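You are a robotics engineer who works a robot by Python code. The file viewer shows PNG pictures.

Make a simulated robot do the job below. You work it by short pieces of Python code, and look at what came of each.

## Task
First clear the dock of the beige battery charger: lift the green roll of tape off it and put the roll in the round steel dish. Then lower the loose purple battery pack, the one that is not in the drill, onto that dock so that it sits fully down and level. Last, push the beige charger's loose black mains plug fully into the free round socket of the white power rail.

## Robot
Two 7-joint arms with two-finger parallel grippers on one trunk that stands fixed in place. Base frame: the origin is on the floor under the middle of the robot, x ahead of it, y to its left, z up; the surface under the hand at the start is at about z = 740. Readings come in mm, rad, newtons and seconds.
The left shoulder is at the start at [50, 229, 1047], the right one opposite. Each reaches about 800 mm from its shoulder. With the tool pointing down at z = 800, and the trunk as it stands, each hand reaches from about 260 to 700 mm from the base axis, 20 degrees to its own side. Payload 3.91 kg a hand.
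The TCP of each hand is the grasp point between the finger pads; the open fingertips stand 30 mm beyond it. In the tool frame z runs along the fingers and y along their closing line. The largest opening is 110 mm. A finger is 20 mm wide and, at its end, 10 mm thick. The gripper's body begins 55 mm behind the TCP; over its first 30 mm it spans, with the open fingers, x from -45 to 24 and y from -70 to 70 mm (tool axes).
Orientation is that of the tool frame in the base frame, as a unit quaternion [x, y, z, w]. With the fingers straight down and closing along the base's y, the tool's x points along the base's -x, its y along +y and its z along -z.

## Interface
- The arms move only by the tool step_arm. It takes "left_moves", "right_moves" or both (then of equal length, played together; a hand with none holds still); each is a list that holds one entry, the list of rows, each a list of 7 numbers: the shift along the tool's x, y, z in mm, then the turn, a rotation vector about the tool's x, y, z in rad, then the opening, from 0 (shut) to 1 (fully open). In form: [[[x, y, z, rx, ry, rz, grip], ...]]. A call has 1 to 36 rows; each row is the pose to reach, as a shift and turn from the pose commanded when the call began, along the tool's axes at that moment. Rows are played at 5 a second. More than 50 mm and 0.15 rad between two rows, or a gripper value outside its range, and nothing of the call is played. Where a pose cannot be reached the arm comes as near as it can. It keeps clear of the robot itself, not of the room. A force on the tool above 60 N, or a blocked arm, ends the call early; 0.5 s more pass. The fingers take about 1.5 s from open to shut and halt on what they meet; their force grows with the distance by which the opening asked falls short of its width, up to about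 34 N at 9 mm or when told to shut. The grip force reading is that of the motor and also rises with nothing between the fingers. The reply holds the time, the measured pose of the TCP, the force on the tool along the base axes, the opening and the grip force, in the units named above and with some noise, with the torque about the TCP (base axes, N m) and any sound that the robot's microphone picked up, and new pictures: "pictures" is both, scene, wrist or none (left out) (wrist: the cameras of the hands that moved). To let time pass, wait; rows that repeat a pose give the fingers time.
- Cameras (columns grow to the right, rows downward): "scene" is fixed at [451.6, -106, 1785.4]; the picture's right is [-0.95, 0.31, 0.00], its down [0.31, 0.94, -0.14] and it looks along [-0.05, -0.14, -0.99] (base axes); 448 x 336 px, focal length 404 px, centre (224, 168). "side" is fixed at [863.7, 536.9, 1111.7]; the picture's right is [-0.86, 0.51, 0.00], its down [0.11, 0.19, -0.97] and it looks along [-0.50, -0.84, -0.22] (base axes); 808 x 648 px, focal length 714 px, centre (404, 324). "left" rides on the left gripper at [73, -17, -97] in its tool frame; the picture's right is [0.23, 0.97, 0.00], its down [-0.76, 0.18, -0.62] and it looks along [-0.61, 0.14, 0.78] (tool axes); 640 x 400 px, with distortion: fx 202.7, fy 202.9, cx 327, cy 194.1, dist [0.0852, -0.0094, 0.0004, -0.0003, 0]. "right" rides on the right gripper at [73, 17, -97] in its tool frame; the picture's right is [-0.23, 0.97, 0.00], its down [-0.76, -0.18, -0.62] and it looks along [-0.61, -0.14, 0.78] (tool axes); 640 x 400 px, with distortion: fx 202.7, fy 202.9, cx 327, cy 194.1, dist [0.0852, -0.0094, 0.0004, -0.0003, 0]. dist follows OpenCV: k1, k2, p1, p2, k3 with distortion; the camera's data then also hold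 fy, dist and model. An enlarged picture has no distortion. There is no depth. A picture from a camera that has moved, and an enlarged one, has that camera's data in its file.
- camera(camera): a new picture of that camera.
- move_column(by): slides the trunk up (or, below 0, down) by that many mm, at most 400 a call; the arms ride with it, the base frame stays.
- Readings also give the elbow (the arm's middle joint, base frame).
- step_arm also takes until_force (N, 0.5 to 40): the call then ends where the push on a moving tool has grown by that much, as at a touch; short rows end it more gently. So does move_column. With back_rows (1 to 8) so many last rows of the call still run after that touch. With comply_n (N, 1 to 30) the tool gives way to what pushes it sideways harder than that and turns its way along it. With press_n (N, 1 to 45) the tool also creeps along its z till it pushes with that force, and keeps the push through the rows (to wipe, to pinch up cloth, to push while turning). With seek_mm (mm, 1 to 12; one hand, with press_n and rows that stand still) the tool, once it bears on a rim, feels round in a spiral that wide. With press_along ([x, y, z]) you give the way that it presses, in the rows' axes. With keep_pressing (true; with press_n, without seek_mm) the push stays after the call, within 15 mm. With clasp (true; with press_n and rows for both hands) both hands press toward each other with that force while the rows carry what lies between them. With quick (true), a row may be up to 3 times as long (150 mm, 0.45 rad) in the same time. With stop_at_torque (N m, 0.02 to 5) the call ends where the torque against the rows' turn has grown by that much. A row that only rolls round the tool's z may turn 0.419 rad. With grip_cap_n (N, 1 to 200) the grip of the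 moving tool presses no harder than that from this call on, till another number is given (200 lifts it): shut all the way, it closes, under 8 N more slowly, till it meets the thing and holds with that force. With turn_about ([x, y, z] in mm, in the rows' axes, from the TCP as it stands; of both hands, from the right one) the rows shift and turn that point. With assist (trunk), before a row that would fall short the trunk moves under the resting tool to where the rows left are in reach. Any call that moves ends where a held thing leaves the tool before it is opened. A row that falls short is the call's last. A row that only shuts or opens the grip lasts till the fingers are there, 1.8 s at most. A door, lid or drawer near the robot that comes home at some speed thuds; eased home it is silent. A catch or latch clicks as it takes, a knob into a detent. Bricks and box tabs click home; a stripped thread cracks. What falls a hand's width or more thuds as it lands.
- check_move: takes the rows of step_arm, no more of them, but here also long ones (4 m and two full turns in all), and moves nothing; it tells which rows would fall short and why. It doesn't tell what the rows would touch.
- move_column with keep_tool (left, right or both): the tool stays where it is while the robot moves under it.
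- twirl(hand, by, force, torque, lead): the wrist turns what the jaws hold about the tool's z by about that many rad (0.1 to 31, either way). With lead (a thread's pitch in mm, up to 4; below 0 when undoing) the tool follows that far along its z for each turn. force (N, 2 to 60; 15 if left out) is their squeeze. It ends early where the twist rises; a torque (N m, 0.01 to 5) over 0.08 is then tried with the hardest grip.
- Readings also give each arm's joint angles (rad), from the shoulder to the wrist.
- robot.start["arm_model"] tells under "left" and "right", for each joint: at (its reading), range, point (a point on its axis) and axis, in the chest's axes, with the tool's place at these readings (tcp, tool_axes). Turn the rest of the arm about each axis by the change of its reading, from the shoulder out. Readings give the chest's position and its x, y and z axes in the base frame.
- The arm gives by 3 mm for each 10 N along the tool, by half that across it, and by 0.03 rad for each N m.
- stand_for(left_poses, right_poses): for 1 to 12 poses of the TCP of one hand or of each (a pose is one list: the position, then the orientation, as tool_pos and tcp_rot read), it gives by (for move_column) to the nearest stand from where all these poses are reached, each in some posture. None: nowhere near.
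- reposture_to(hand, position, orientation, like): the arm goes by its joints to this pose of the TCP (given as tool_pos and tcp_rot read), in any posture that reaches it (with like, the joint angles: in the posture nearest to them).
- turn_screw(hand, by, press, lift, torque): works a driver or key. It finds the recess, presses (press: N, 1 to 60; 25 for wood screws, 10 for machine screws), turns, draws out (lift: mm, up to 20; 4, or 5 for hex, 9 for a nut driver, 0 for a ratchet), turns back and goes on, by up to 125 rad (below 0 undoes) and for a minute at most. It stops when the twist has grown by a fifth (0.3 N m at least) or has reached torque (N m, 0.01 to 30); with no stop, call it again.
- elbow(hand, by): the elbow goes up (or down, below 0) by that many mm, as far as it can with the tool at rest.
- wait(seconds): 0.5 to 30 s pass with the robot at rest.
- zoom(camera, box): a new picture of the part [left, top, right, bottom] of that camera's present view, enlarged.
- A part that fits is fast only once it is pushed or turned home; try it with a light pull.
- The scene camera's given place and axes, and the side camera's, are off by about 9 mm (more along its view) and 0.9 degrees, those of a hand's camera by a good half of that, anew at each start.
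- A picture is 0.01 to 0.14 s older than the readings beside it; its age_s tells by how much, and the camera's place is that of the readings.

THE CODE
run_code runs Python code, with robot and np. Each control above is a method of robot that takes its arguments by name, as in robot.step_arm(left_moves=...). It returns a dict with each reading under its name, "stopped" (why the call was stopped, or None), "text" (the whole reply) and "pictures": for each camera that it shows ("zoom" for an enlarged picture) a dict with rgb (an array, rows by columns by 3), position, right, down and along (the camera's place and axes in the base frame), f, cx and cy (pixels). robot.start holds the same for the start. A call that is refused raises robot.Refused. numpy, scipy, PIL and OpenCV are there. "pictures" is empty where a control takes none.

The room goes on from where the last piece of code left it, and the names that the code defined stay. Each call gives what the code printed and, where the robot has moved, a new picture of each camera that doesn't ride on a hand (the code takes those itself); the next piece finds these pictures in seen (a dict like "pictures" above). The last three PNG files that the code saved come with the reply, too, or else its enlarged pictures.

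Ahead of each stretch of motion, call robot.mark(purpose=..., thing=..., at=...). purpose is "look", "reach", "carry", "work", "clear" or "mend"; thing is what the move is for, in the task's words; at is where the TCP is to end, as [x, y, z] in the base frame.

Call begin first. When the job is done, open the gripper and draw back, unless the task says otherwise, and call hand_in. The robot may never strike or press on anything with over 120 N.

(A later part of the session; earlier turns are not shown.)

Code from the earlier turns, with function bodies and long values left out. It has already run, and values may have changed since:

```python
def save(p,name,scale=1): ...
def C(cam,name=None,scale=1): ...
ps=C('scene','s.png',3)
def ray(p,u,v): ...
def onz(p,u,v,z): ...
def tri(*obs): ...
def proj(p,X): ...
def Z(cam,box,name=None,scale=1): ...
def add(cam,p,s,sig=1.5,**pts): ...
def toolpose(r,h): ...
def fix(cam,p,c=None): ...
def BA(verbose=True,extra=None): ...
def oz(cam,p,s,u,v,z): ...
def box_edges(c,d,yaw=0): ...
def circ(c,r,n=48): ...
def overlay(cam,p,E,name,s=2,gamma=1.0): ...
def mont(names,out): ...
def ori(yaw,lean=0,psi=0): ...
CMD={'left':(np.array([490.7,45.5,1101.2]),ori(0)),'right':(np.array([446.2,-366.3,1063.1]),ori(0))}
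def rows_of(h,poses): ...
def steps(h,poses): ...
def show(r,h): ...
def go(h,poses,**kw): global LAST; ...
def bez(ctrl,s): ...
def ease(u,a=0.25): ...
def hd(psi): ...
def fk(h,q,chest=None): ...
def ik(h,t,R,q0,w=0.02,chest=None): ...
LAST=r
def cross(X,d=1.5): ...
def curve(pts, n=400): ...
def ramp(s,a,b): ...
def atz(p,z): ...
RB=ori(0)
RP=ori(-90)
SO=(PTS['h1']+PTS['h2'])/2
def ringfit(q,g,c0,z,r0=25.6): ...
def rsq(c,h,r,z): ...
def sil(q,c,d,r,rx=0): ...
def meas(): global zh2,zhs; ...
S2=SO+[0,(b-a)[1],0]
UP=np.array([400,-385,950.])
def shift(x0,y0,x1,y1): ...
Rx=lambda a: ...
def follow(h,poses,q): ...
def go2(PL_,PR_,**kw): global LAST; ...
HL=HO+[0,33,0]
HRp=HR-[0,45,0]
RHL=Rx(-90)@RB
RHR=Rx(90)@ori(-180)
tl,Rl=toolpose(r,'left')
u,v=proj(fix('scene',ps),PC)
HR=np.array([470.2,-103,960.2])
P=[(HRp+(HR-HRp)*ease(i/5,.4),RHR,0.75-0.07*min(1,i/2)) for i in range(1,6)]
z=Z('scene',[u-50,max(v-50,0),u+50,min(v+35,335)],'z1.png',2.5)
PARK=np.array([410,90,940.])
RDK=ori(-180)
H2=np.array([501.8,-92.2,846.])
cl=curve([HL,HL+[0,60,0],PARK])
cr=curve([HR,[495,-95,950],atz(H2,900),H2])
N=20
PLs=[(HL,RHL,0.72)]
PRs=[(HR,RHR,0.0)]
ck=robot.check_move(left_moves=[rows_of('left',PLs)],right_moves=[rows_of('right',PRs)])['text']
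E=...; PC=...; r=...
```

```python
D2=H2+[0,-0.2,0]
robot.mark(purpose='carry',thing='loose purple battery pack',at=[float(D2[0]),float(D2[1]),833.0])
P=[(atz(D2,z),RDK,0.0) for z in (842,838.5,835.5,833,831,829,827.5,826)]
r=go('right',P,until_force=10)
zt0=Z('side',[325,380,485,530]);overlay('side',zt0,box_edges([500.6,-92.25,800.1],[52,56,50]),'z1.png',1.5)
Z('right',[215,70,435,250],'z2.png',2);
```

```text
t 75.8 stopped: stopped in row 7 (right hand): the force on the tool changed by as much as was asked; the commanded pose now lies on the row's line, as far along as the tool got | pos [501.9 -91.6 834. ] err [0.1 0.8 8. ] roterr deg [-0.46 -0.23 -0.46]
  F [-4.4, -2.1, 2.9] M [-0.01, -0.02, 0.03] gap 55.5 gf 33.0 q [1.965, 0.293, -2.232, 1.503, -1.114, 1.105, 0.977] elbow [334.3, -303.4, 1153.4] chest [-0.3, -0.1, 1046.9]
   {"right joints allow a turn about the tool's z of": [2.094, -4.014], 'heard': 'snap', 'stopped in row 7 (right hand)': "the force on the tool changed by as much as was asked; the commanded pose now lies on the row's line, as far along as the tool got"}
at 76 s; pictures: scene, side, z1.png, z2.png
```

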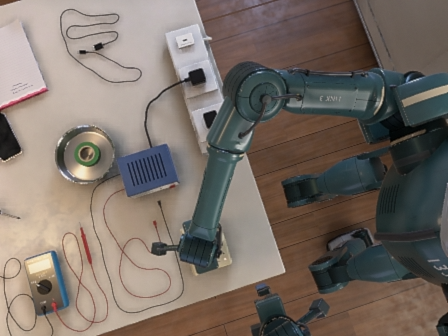

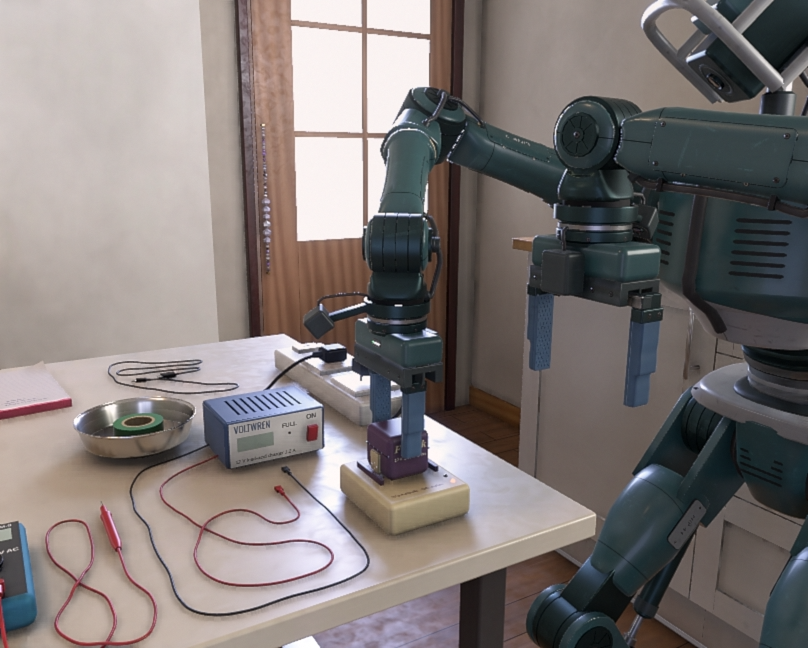

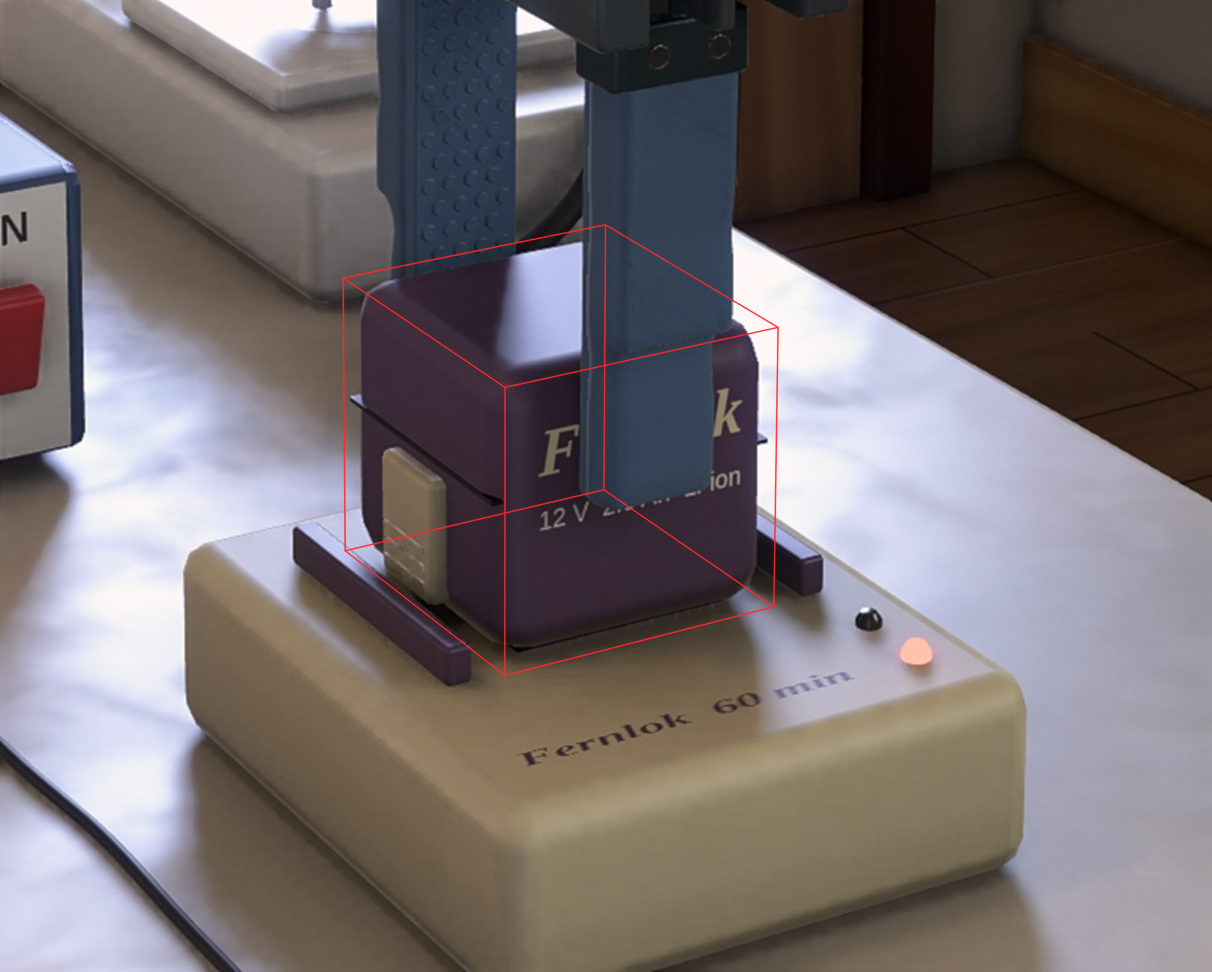

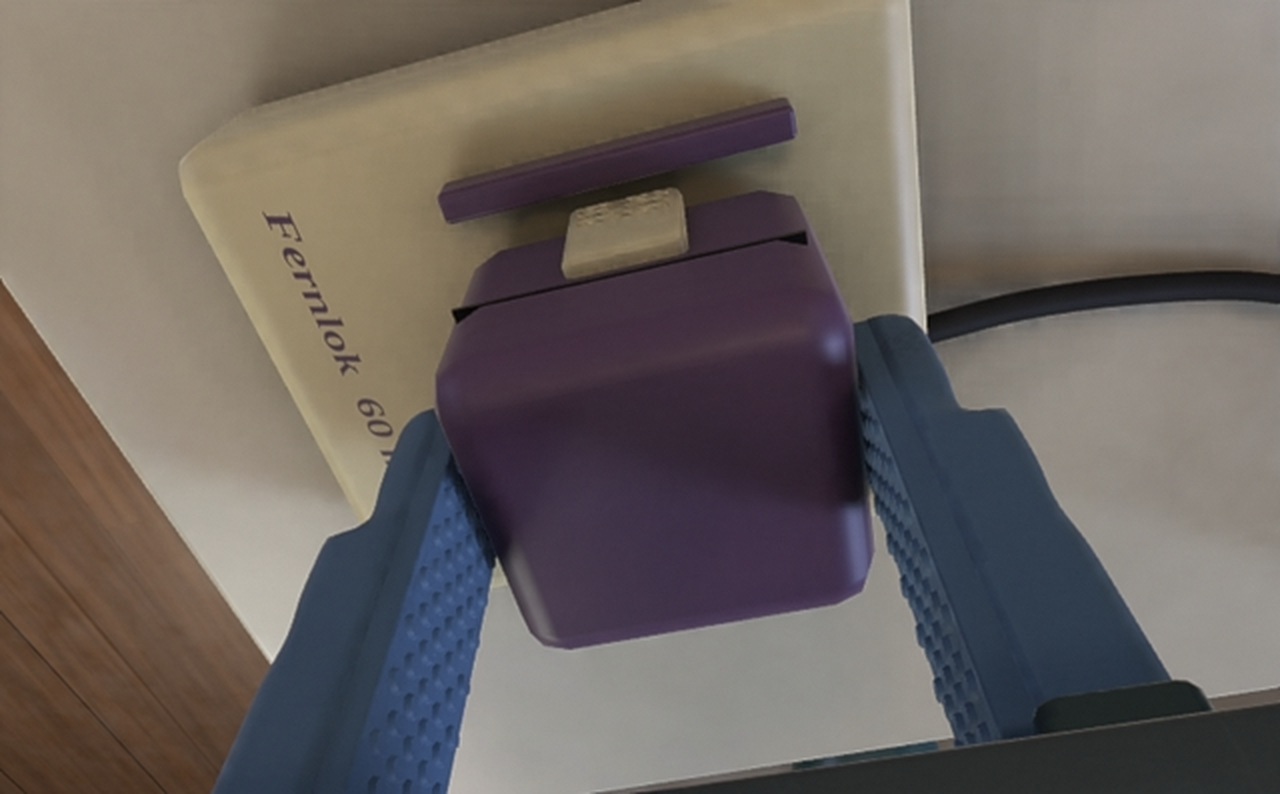

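```python
CMD['right']=(atz(D2,833.5),RDK)
D3=D2+[0.5,0.3,0]
robot.mark(purpose='work',thing='loose purple battery pack',at=[float(D2[0]),float(D2[1]),833.5])
r=go('right',[(atz(D3,z),RDK,0.0) for z in (829,825.5,825.5)])
zt1=Z('side',[325,380,485,530])
r=go('right',[(atz(D3,z),RDK,0.0) for z in (831,835,836.5,836.5)])
zt2=Z('side',[325,380,485,530],'z1.png',1.5)
a=np.asarray(zt0['rgb']).astype(np.float32).mean(2)
for z in(zt1,zt2):
    b=np.asarray(z['rgb']).astype(np.float32).mean(2);print('button',shift(370,435,460,610),'lamps',shift(840,595,945,675))
```

```text
t 76.4 stopped: None | pos [502.  -91.4 833.9] err [-0.3  0.7  8.4] roterr deg [-0.34 -0.23 -0.57]
  F [-7.6, -3.7, 17.9] M [-0.35, -0.14, -0.01] gap 55.5 gf 33.9 q [1.96, 0.293, -2.232, 1.496, -1.114, 1.107, 0.977] elbow [332.4, -304.5, 1153.2] chest [-1.9, 1.2, 1047.1]
   {"right joints allow a turn about the tool's z of": [2.094, -4.014]}
t 78.2 stopped: None | pos [502.5 -91.1 836.2] err [ 0.2  1.  -0.3] roterr deg [-0.23  0.23 -0.11]
  F [-0.6, -1.5, 0.4] M [-0.15, 0.06, -0.03] gap 55.5 gf 33.7 q [1.963, 0.298, -2.224, 1.496, -1.108, 1.115, 0.963] elbow [332.2, -303.9, 1152.7] chest [0.8, 0.3, 1048.8]
   {"right joints allow a turn about the tool's z of": [2.094, -4.014]}
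button (0.983, array([-0.32,  0.5 ], dtype=float32)) lamps (0.969, array([-0.42,  1.03], dtype=float32))
button (0.99, array([-1.79, -5.11], dtype=float32)) lamps (0.979, array([-0.71, -8.27], dtype=float32))
at 78 s; pictures: scene, side, z1.png
```

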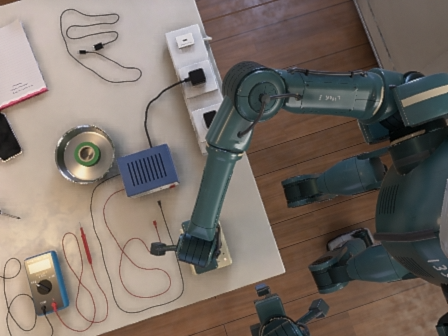

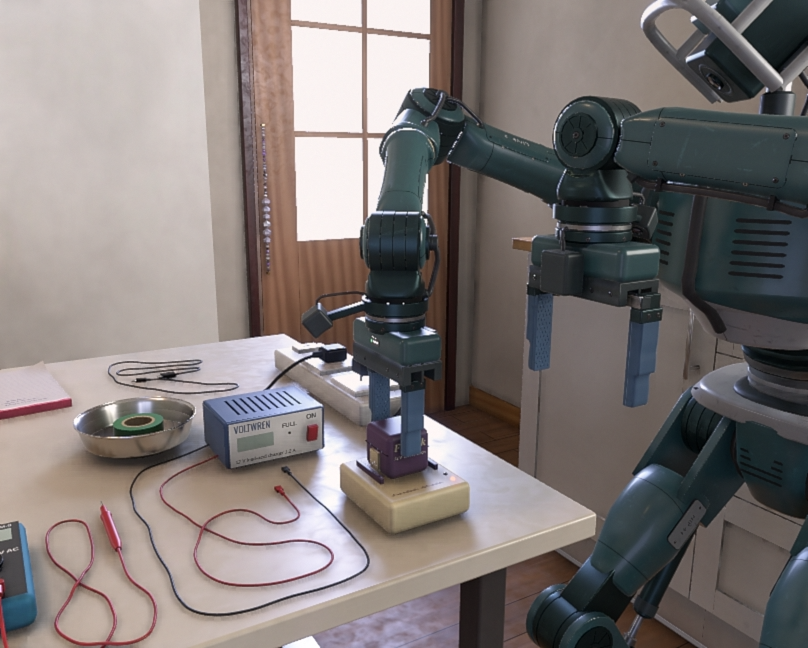

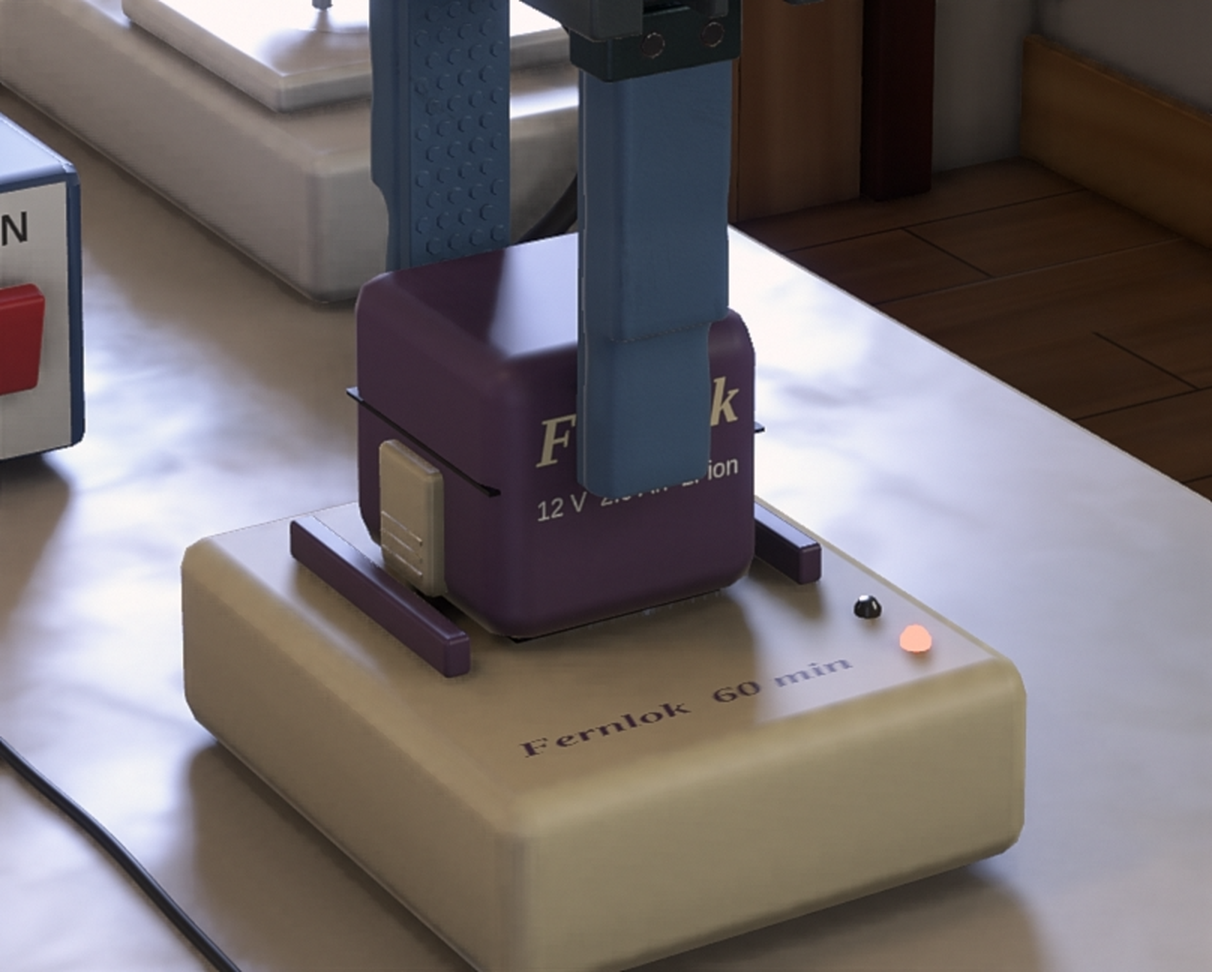

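```python
p0=atz(D3,832.8);MID=np.array([480,-150,905.])
GQ2=np.array([392.3,-371.8,828.5])
robot.mark(purpose='clear',thing='loose purple battery pack',at=[float(x) for x in p0])
r=go('right',[(p0,RDK,0.0),(p0,RDK,0.72)])
c=curve([p0,atz(p0,890),[475,-155,905],[405,-340,900],atz(GQ2,885),GQ2])
N=21;P=[]
for i in range(1,N+1):
    s=ease(i/N,0.3);w=ease((i-3)/14,0.18)
    P.append((c(s),ori(-180+90*w),0.72-0.2*ramp(i/N,.3,.6)))
print(steps('right',P),np.array([p[0] for p in P]).round())
ck=robot.check_move(right_moves=[rows_of('right',P)])['text'];print(ck)
if 'every row' in ck and steps('right',P)[1]<.15 and r['right_finger_gap']>70:
    robot.mark(purpose='reach',thing='black mains plug',at=[float(x) for x in GQ2])
    r=go('right',P+[(GQ2,RP,0.0)])
    Z('side',[325,315,415,400],'z1.png',1.5);Z('right',[255,75,405,195],'z2.png',2);Z('side',[335,405,475,520],'z3.png',1);
```

```text
t 79.6 stopped: None | pos [503.5 -91.3 833.3] err [1.2 0.8 0.5] roterr deg [-0.23  0.23 -0.11]
  F [-0.5, -0.7, 0.0] M [0.03, 0.01, -0.03] gap 79.3 gf 0.0 q [1.955, 0.297, -2.227, 1.494, -1.112, 1.11, 0.965] elbow [336.2, -302.6, 1148.6] chest [0.5, 0.4, 1048.8]
   {"right joints allow a turn about the tool's z of": [2.094, -4.014]}
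(np.float64(27.12963487639182), 0.13682894832708223) [[ 502.  -92.  835.]
 [ 502.  -92.  841.]
 [ 502.  -93.  852.]
 [ 501.  -96.  867.]
 [ 497. -104.  884.]
 [ 489. -122.  897.]
 [ 479. -146.  901.]
 [ 469. -171.  903.]
 [ 459. -197.  903.]
 [ 450. -222.  903.]
 [ 440. -247.  903.]
 [ 430. -273.  902.]
 [ 421. -298.  900.]
 [ 411. -323.  899.]
 [ 402. -348.  895.]
 [ 395. -365.  881.]
 [ 393. -370.  863.]
 [ 393. -371.  848.]
 [ 392. -372.  837.]
 [ 392. -372.  831.]
 [ 392. -372.  828.]]
every row is in reach
t 84.9 stopped: None | pos [ 393.1 -370.8  826.8] err [ 0.8  1.  -1.7] roterr deg [ 0.16  0.   -0.4 ]
  F [1.2, -0.2, 0.5] M [0.01, 0.01, 0.0] gap 35.0 gf 33.7 q [2.016, 1.316, -2.182, 1.965, -1.534, 1.363, -0.951] elbow [139.9, -526.2, 1077.1] chest [0.5, 0.4, 1049.3]
   {"right joints allow a turn about the tool's z of": [3.84, -1.92]}
at 85 s; pictures: scene, side, z1.png, z2.png, z3.png
```

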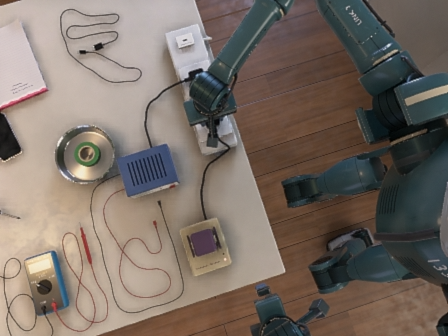

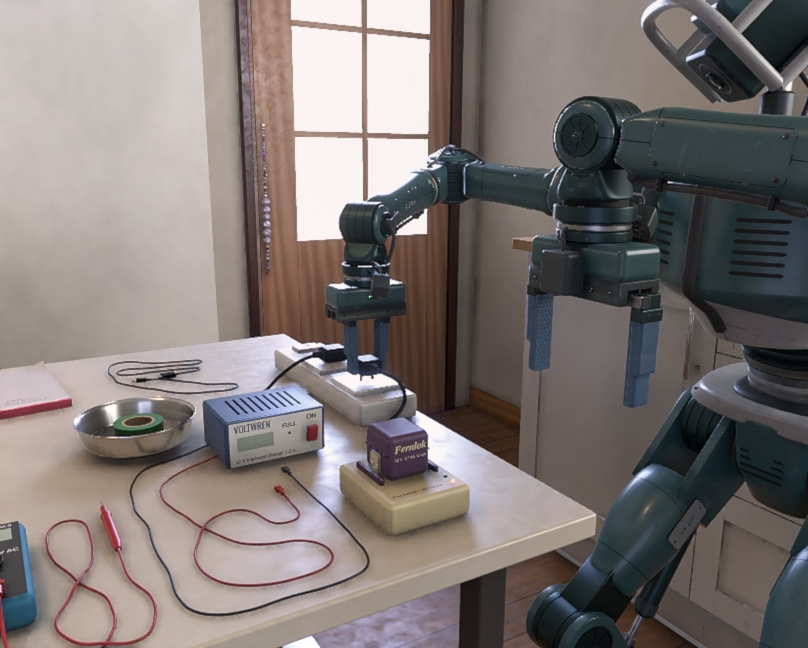

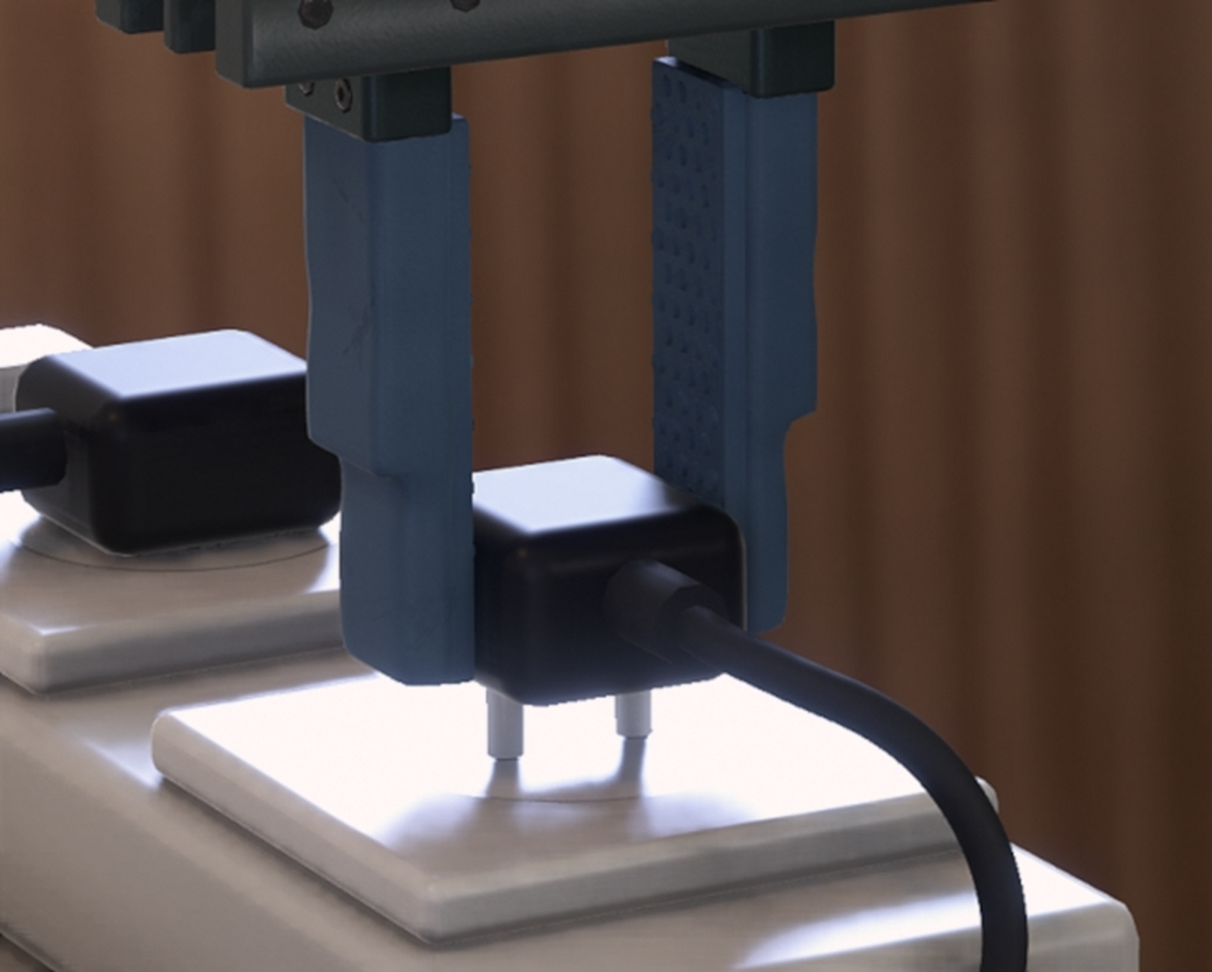

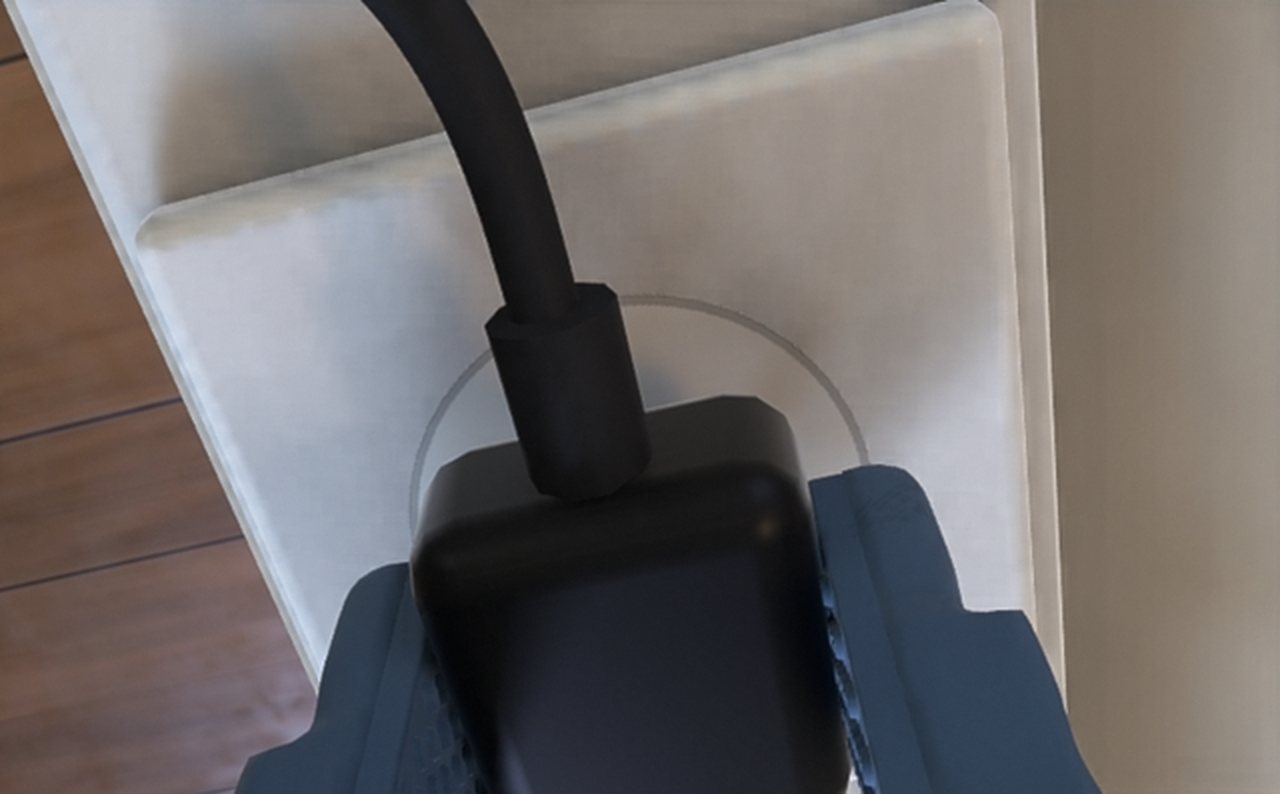

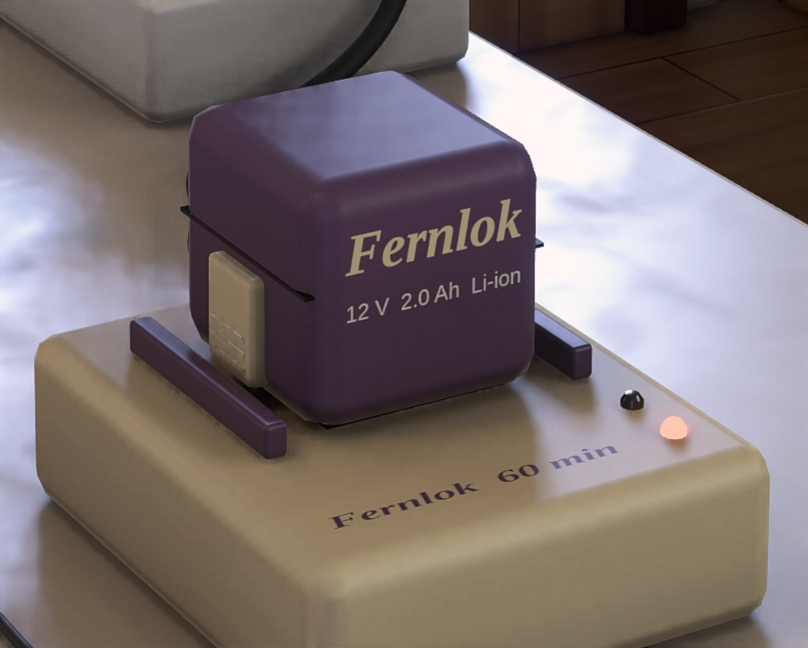

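```python
tq,_=toolpose(LAST,'right');Q=GQ2+[0.4,0,0]
robot.mark(purpose='mend',thing='black mains plug',at=[float(Q[0]),float(Q[1]),840.0])
r=go('right',[(atz(Q,z),RP,0.0) for z in(832.5,837,840.5,842)])
Z('side',[325,315,415,400],'z1.png',1.5);Z('right',[255,75,405,195],'z2.png',2);Z('side',[335,405,475,520],'z3.png',1);
```

```text
t 85.9 stopped: None | pos [ 392.6 -370.5  842.3] err [-0.1  1.3  0.3] roterr deg [ 0.24 -0.08 -0.49]
  F [-0.3, 0.4, -1.2] M [0.06, -0.06, -0.01] gap 35.0 gf 33.7 q [2.039, 1.319, -2.161, 1.969, -1.517, 1.4, -0.953] elbow [137.5, -525.6, 1079.5] chest [0.5, 0.5, 1049.3]
   {"right joints allow a turn about the tool's z of": [3.84, -1.92], 'heard': 'pop'}
at 86 s; pictures: scene, side, z1.png, z2.png, z3.png
```

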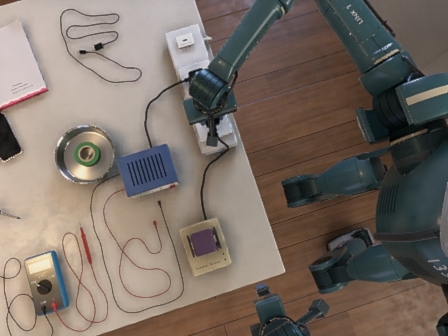

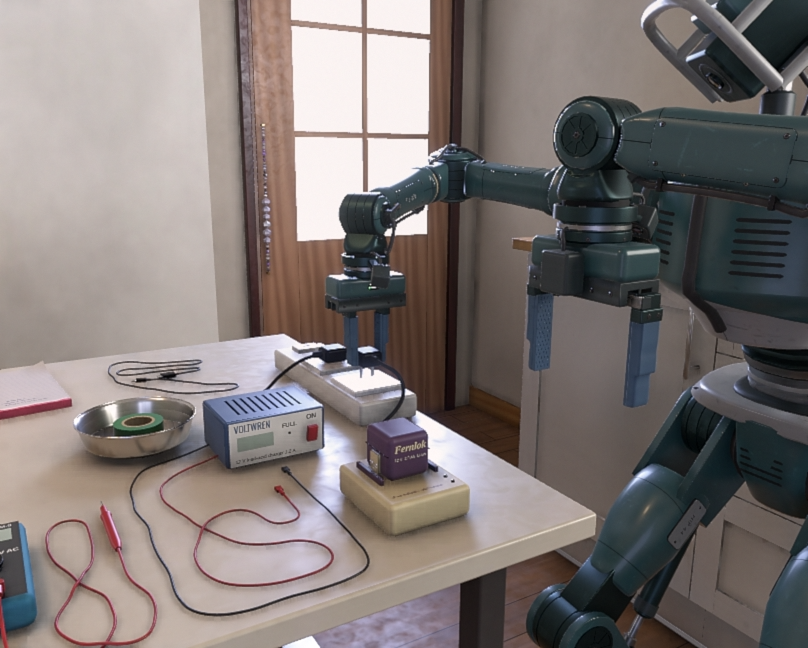

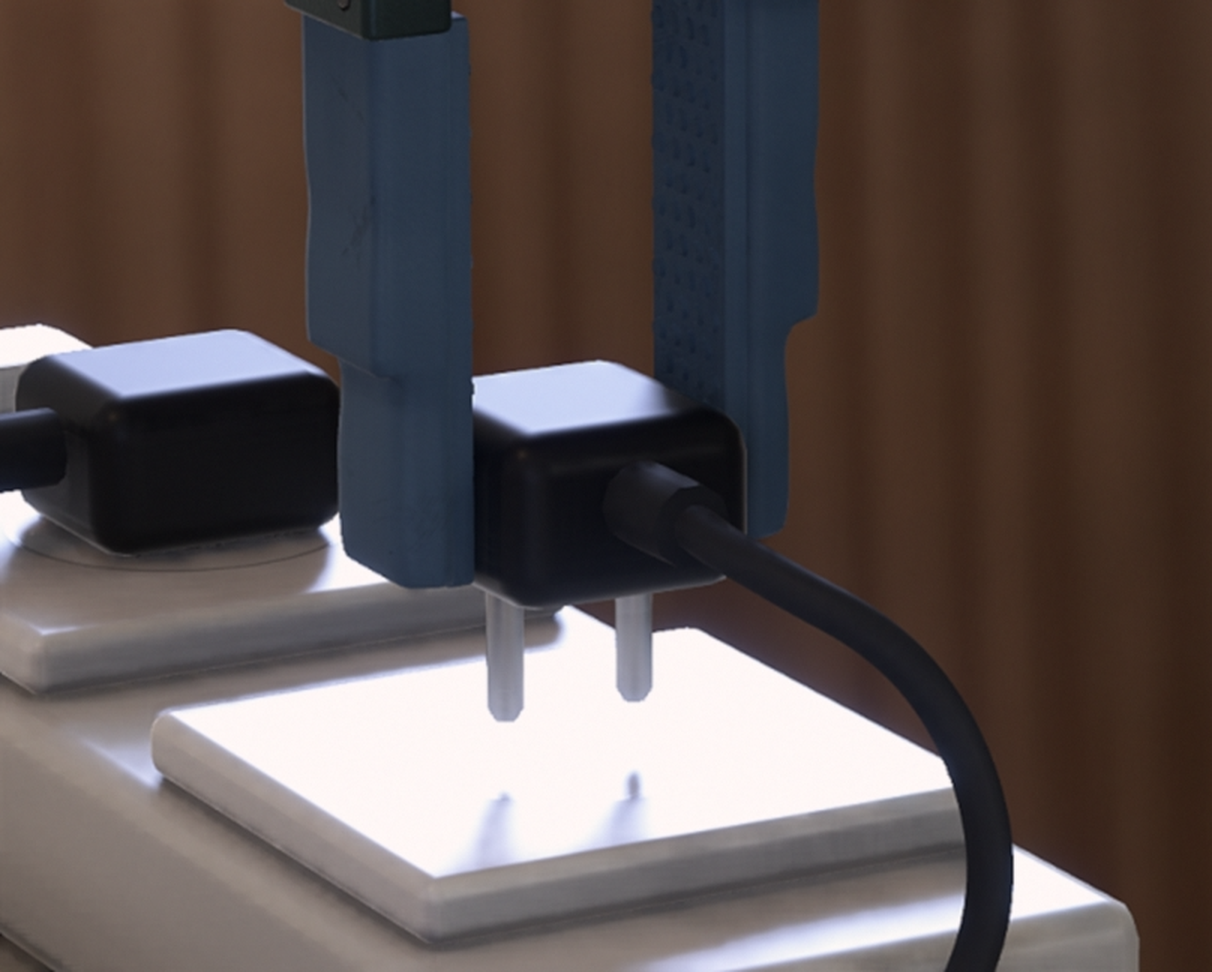

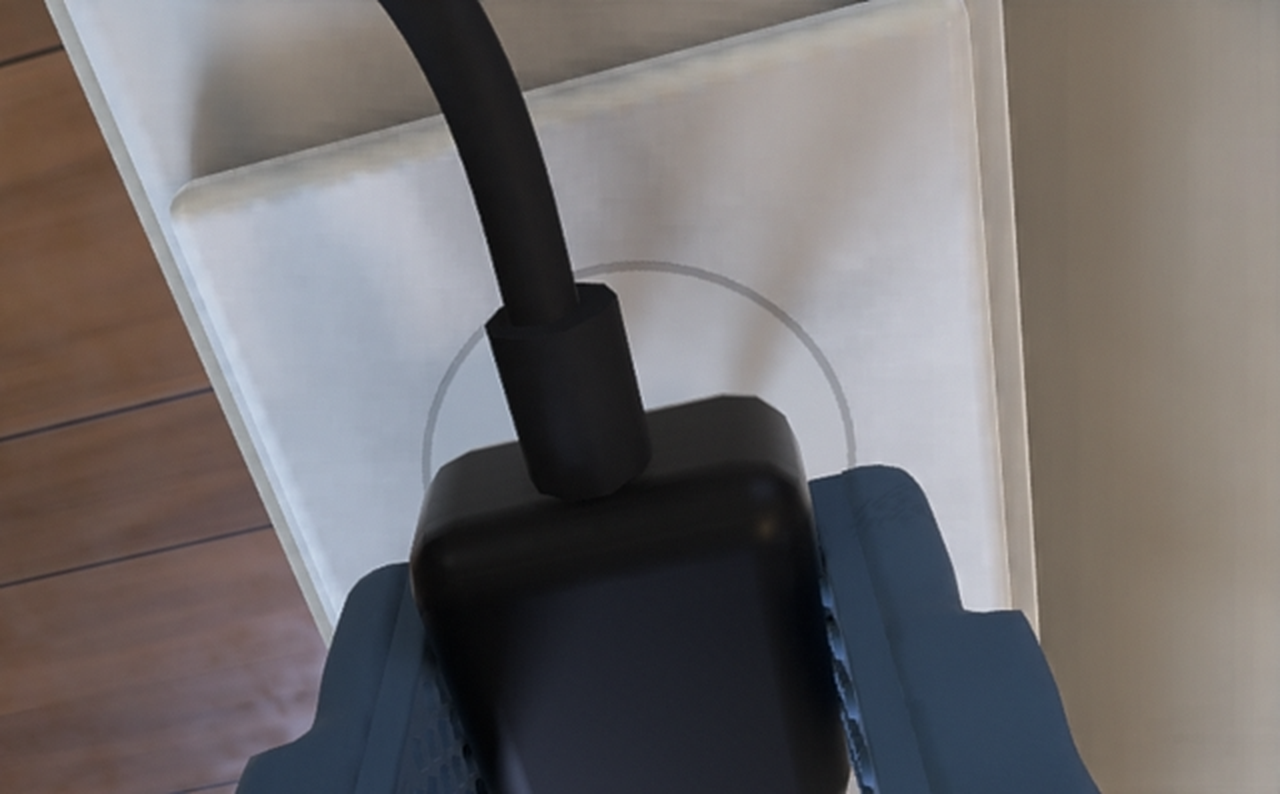

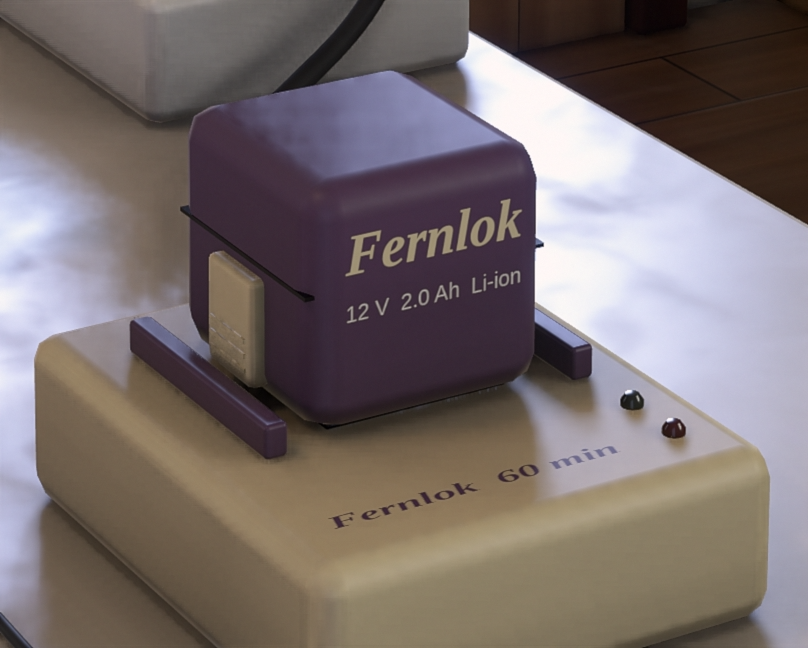

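```python
Q2=Q+[0.1,-0.3,0]
robot.mark(purpose='work',thing='black mains plug',at=[float(Q2[0]),float(Q2[1]),817.0])
r=go('right',[(atz(Q2,z),RP,0.0) for z in(839,836,832,828,824,820,816,812.5,809.5,807,805.5,805.5)],until_force=38)
zz=Z('side',[295,330,410,400]);q=fix('side',zz)
E=sil(q,SO+[0,0,11.2],[36,38,22],4.5)+sil(q,S2+[0,0,11.2],[38,36,22],4.5)
overlay('side',zz,E,'z1.png',2,0.8);Z('side',[335,405,475,520],'z3.png',1);
```

```text
t 88.5 stopped: None | pos [ 392.9 -370.7  817.5] err [ 0.1  1.4 12. ] roterr deg [-0.32 -0.   -0.32]
  F [-4.6, -1.9, 27.4] M [-0.22, 0.29, 0.09] gap 35.0 gf 34.2 q [1.904, 1.312, -2.098, 1.953, -1.573, 1.356, -0.946] elbow [141.7, -524.9, 1070.0] chest [-2.5, 0.3, 1048.9]
   {"right joints allow a turn about the tool's z of": [3.84, -1.92], 'heard': 'snap'}
at 89 s; pictures: scene, side, z1.png, z3.png
```

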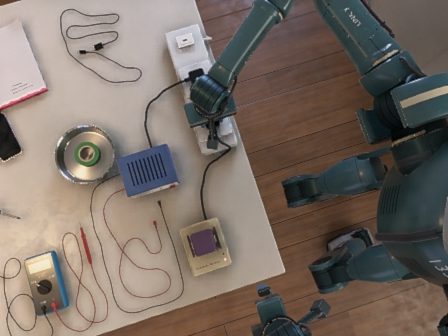

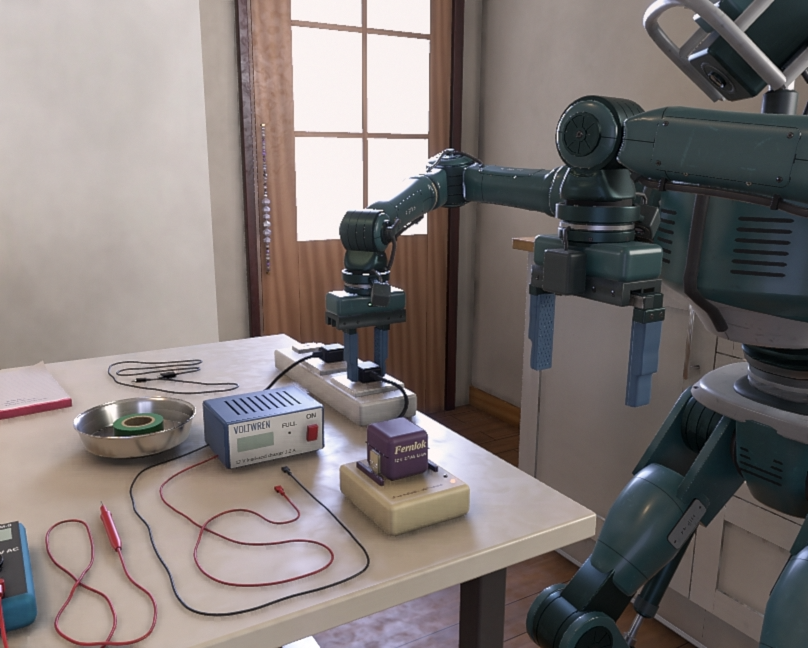

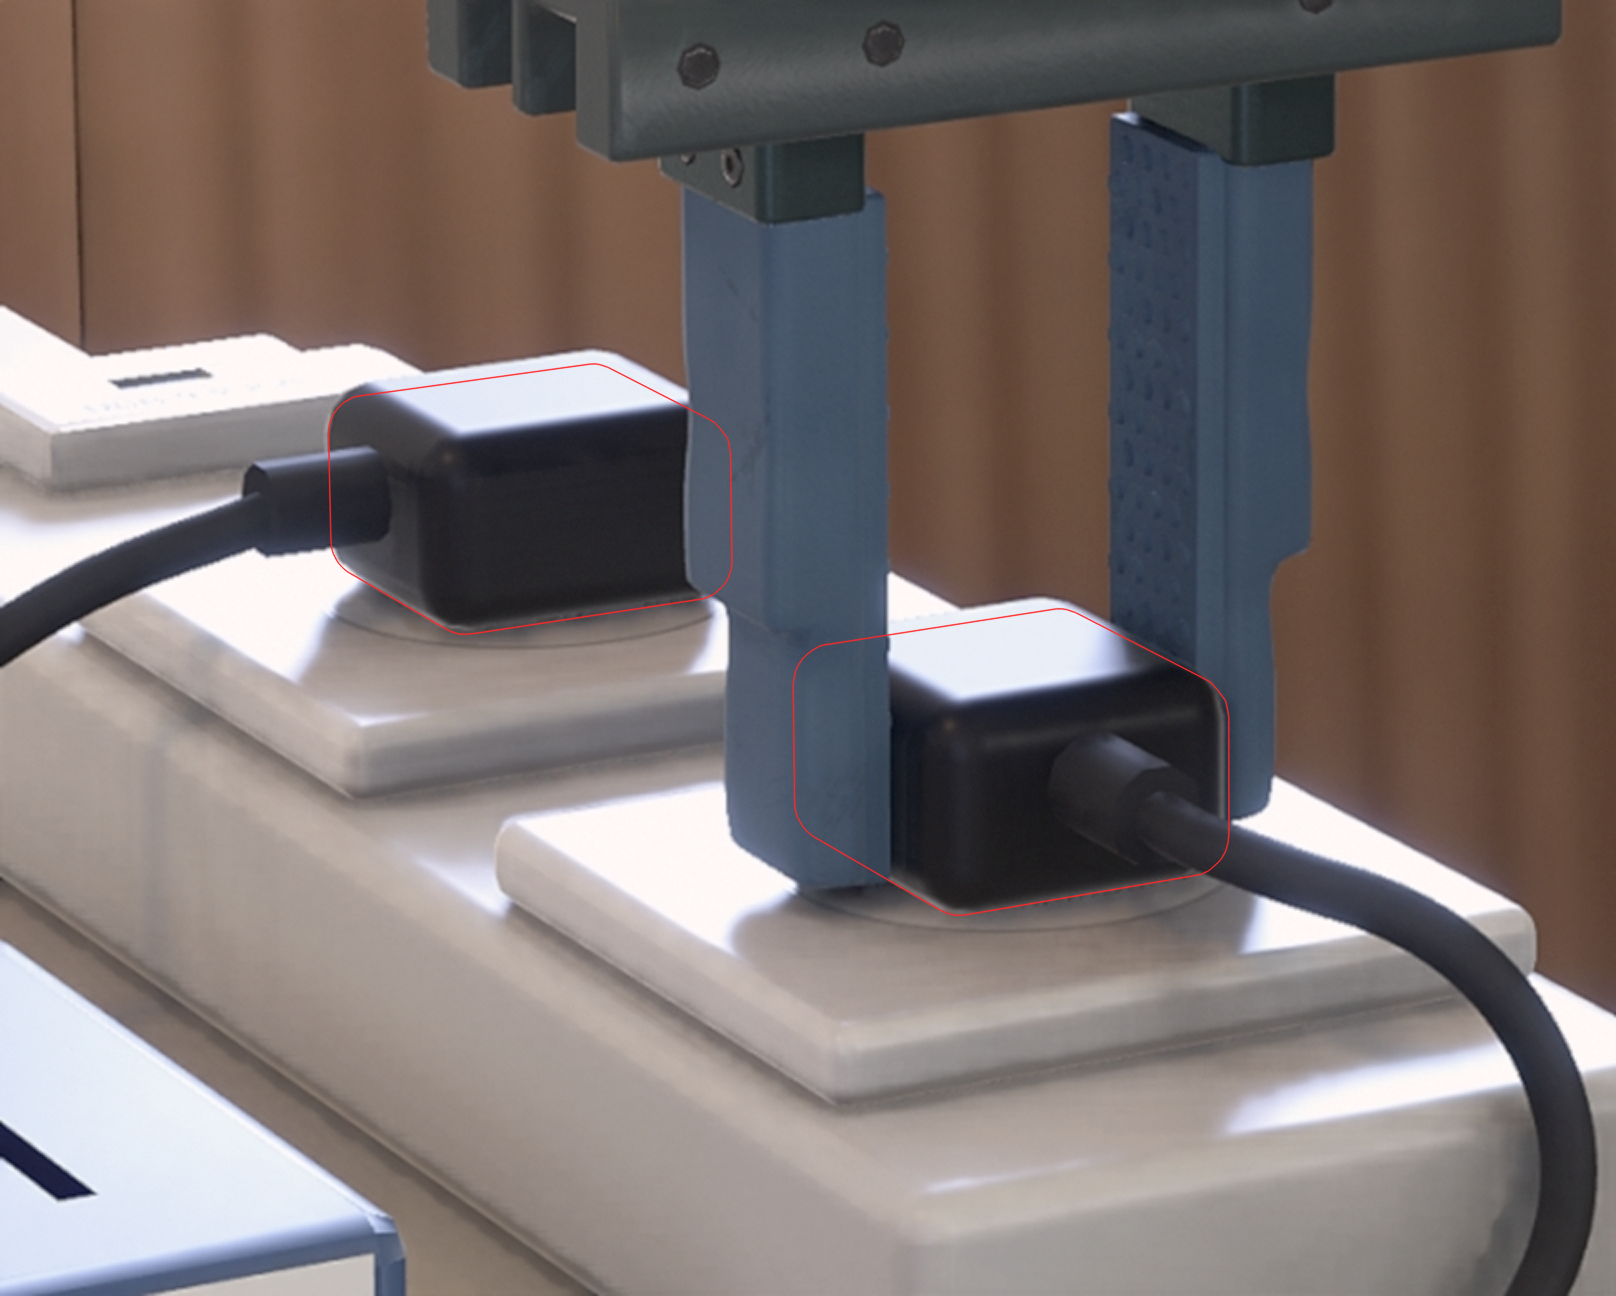

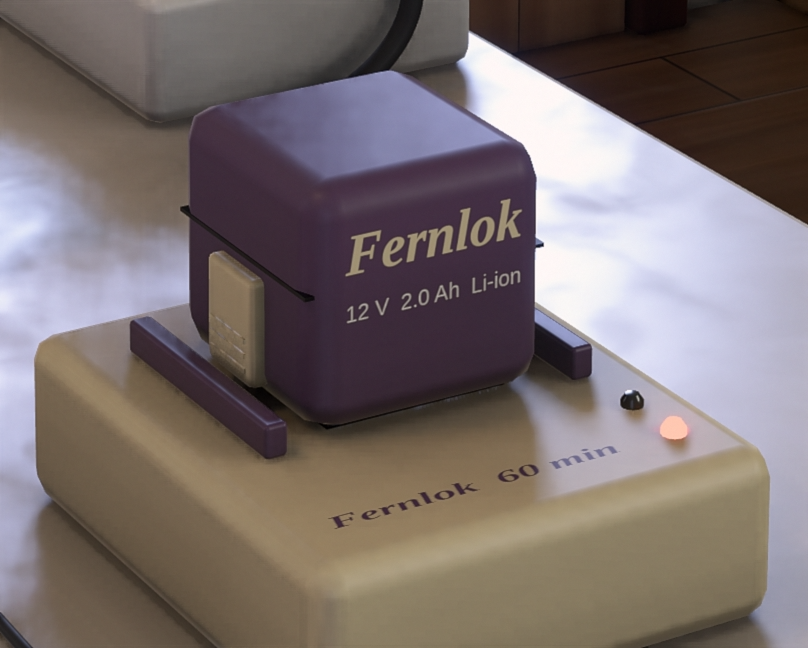

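```python
p0=atz(Q2+[-0.2,0.5,0],817.5)
c=curve([p0,atz(p0,890),UP])
N=8;P=[(atz(p0,812),RP,0.0),(p0,RP,0.0),(p0,RP,0.52)]
for i in range(1,N+1):
    s=ease(i/N,0.4);P.append((c(s),RP,0.52+0.48*ramp(i/N,.0,.9)))
robot.mark(purpose='clear',thing='black mains plug',at=[float(x) for x in UP])
r=go('right',P)
zz=Z('side',[295,330,410,400]);overlay('side',zz,E,'z1.png',1.5,0.8)
Z('side',[50,300,490,560],'z2.png',1.5)
Z('scene',[30,90,290,285],'z3.png',3);
```

```text
t 91.6 stopped: None | pos [ 399.9 -384.7  949.5] err [-0.1  0.3 -0.5] roterr deg [ 0.    0.   -0.32]
  F [-0.4, -0.1, -0.1] M [-0.02, 0.05, -0.01] gap 110.0 gf 0.0 q [2.093, 1.314, -1.881, 1.878, -1.389, 1.717, -1.011] elbow [140.2, -522.6, 1090.3] chest [-1.4, 0.2, 1048.4]
   {"right joints allow a turn about the tool's z of": [4.014, -1.92]}
at 92 s; pictures: scene, side, z1.png, z2.png, z3.png
```

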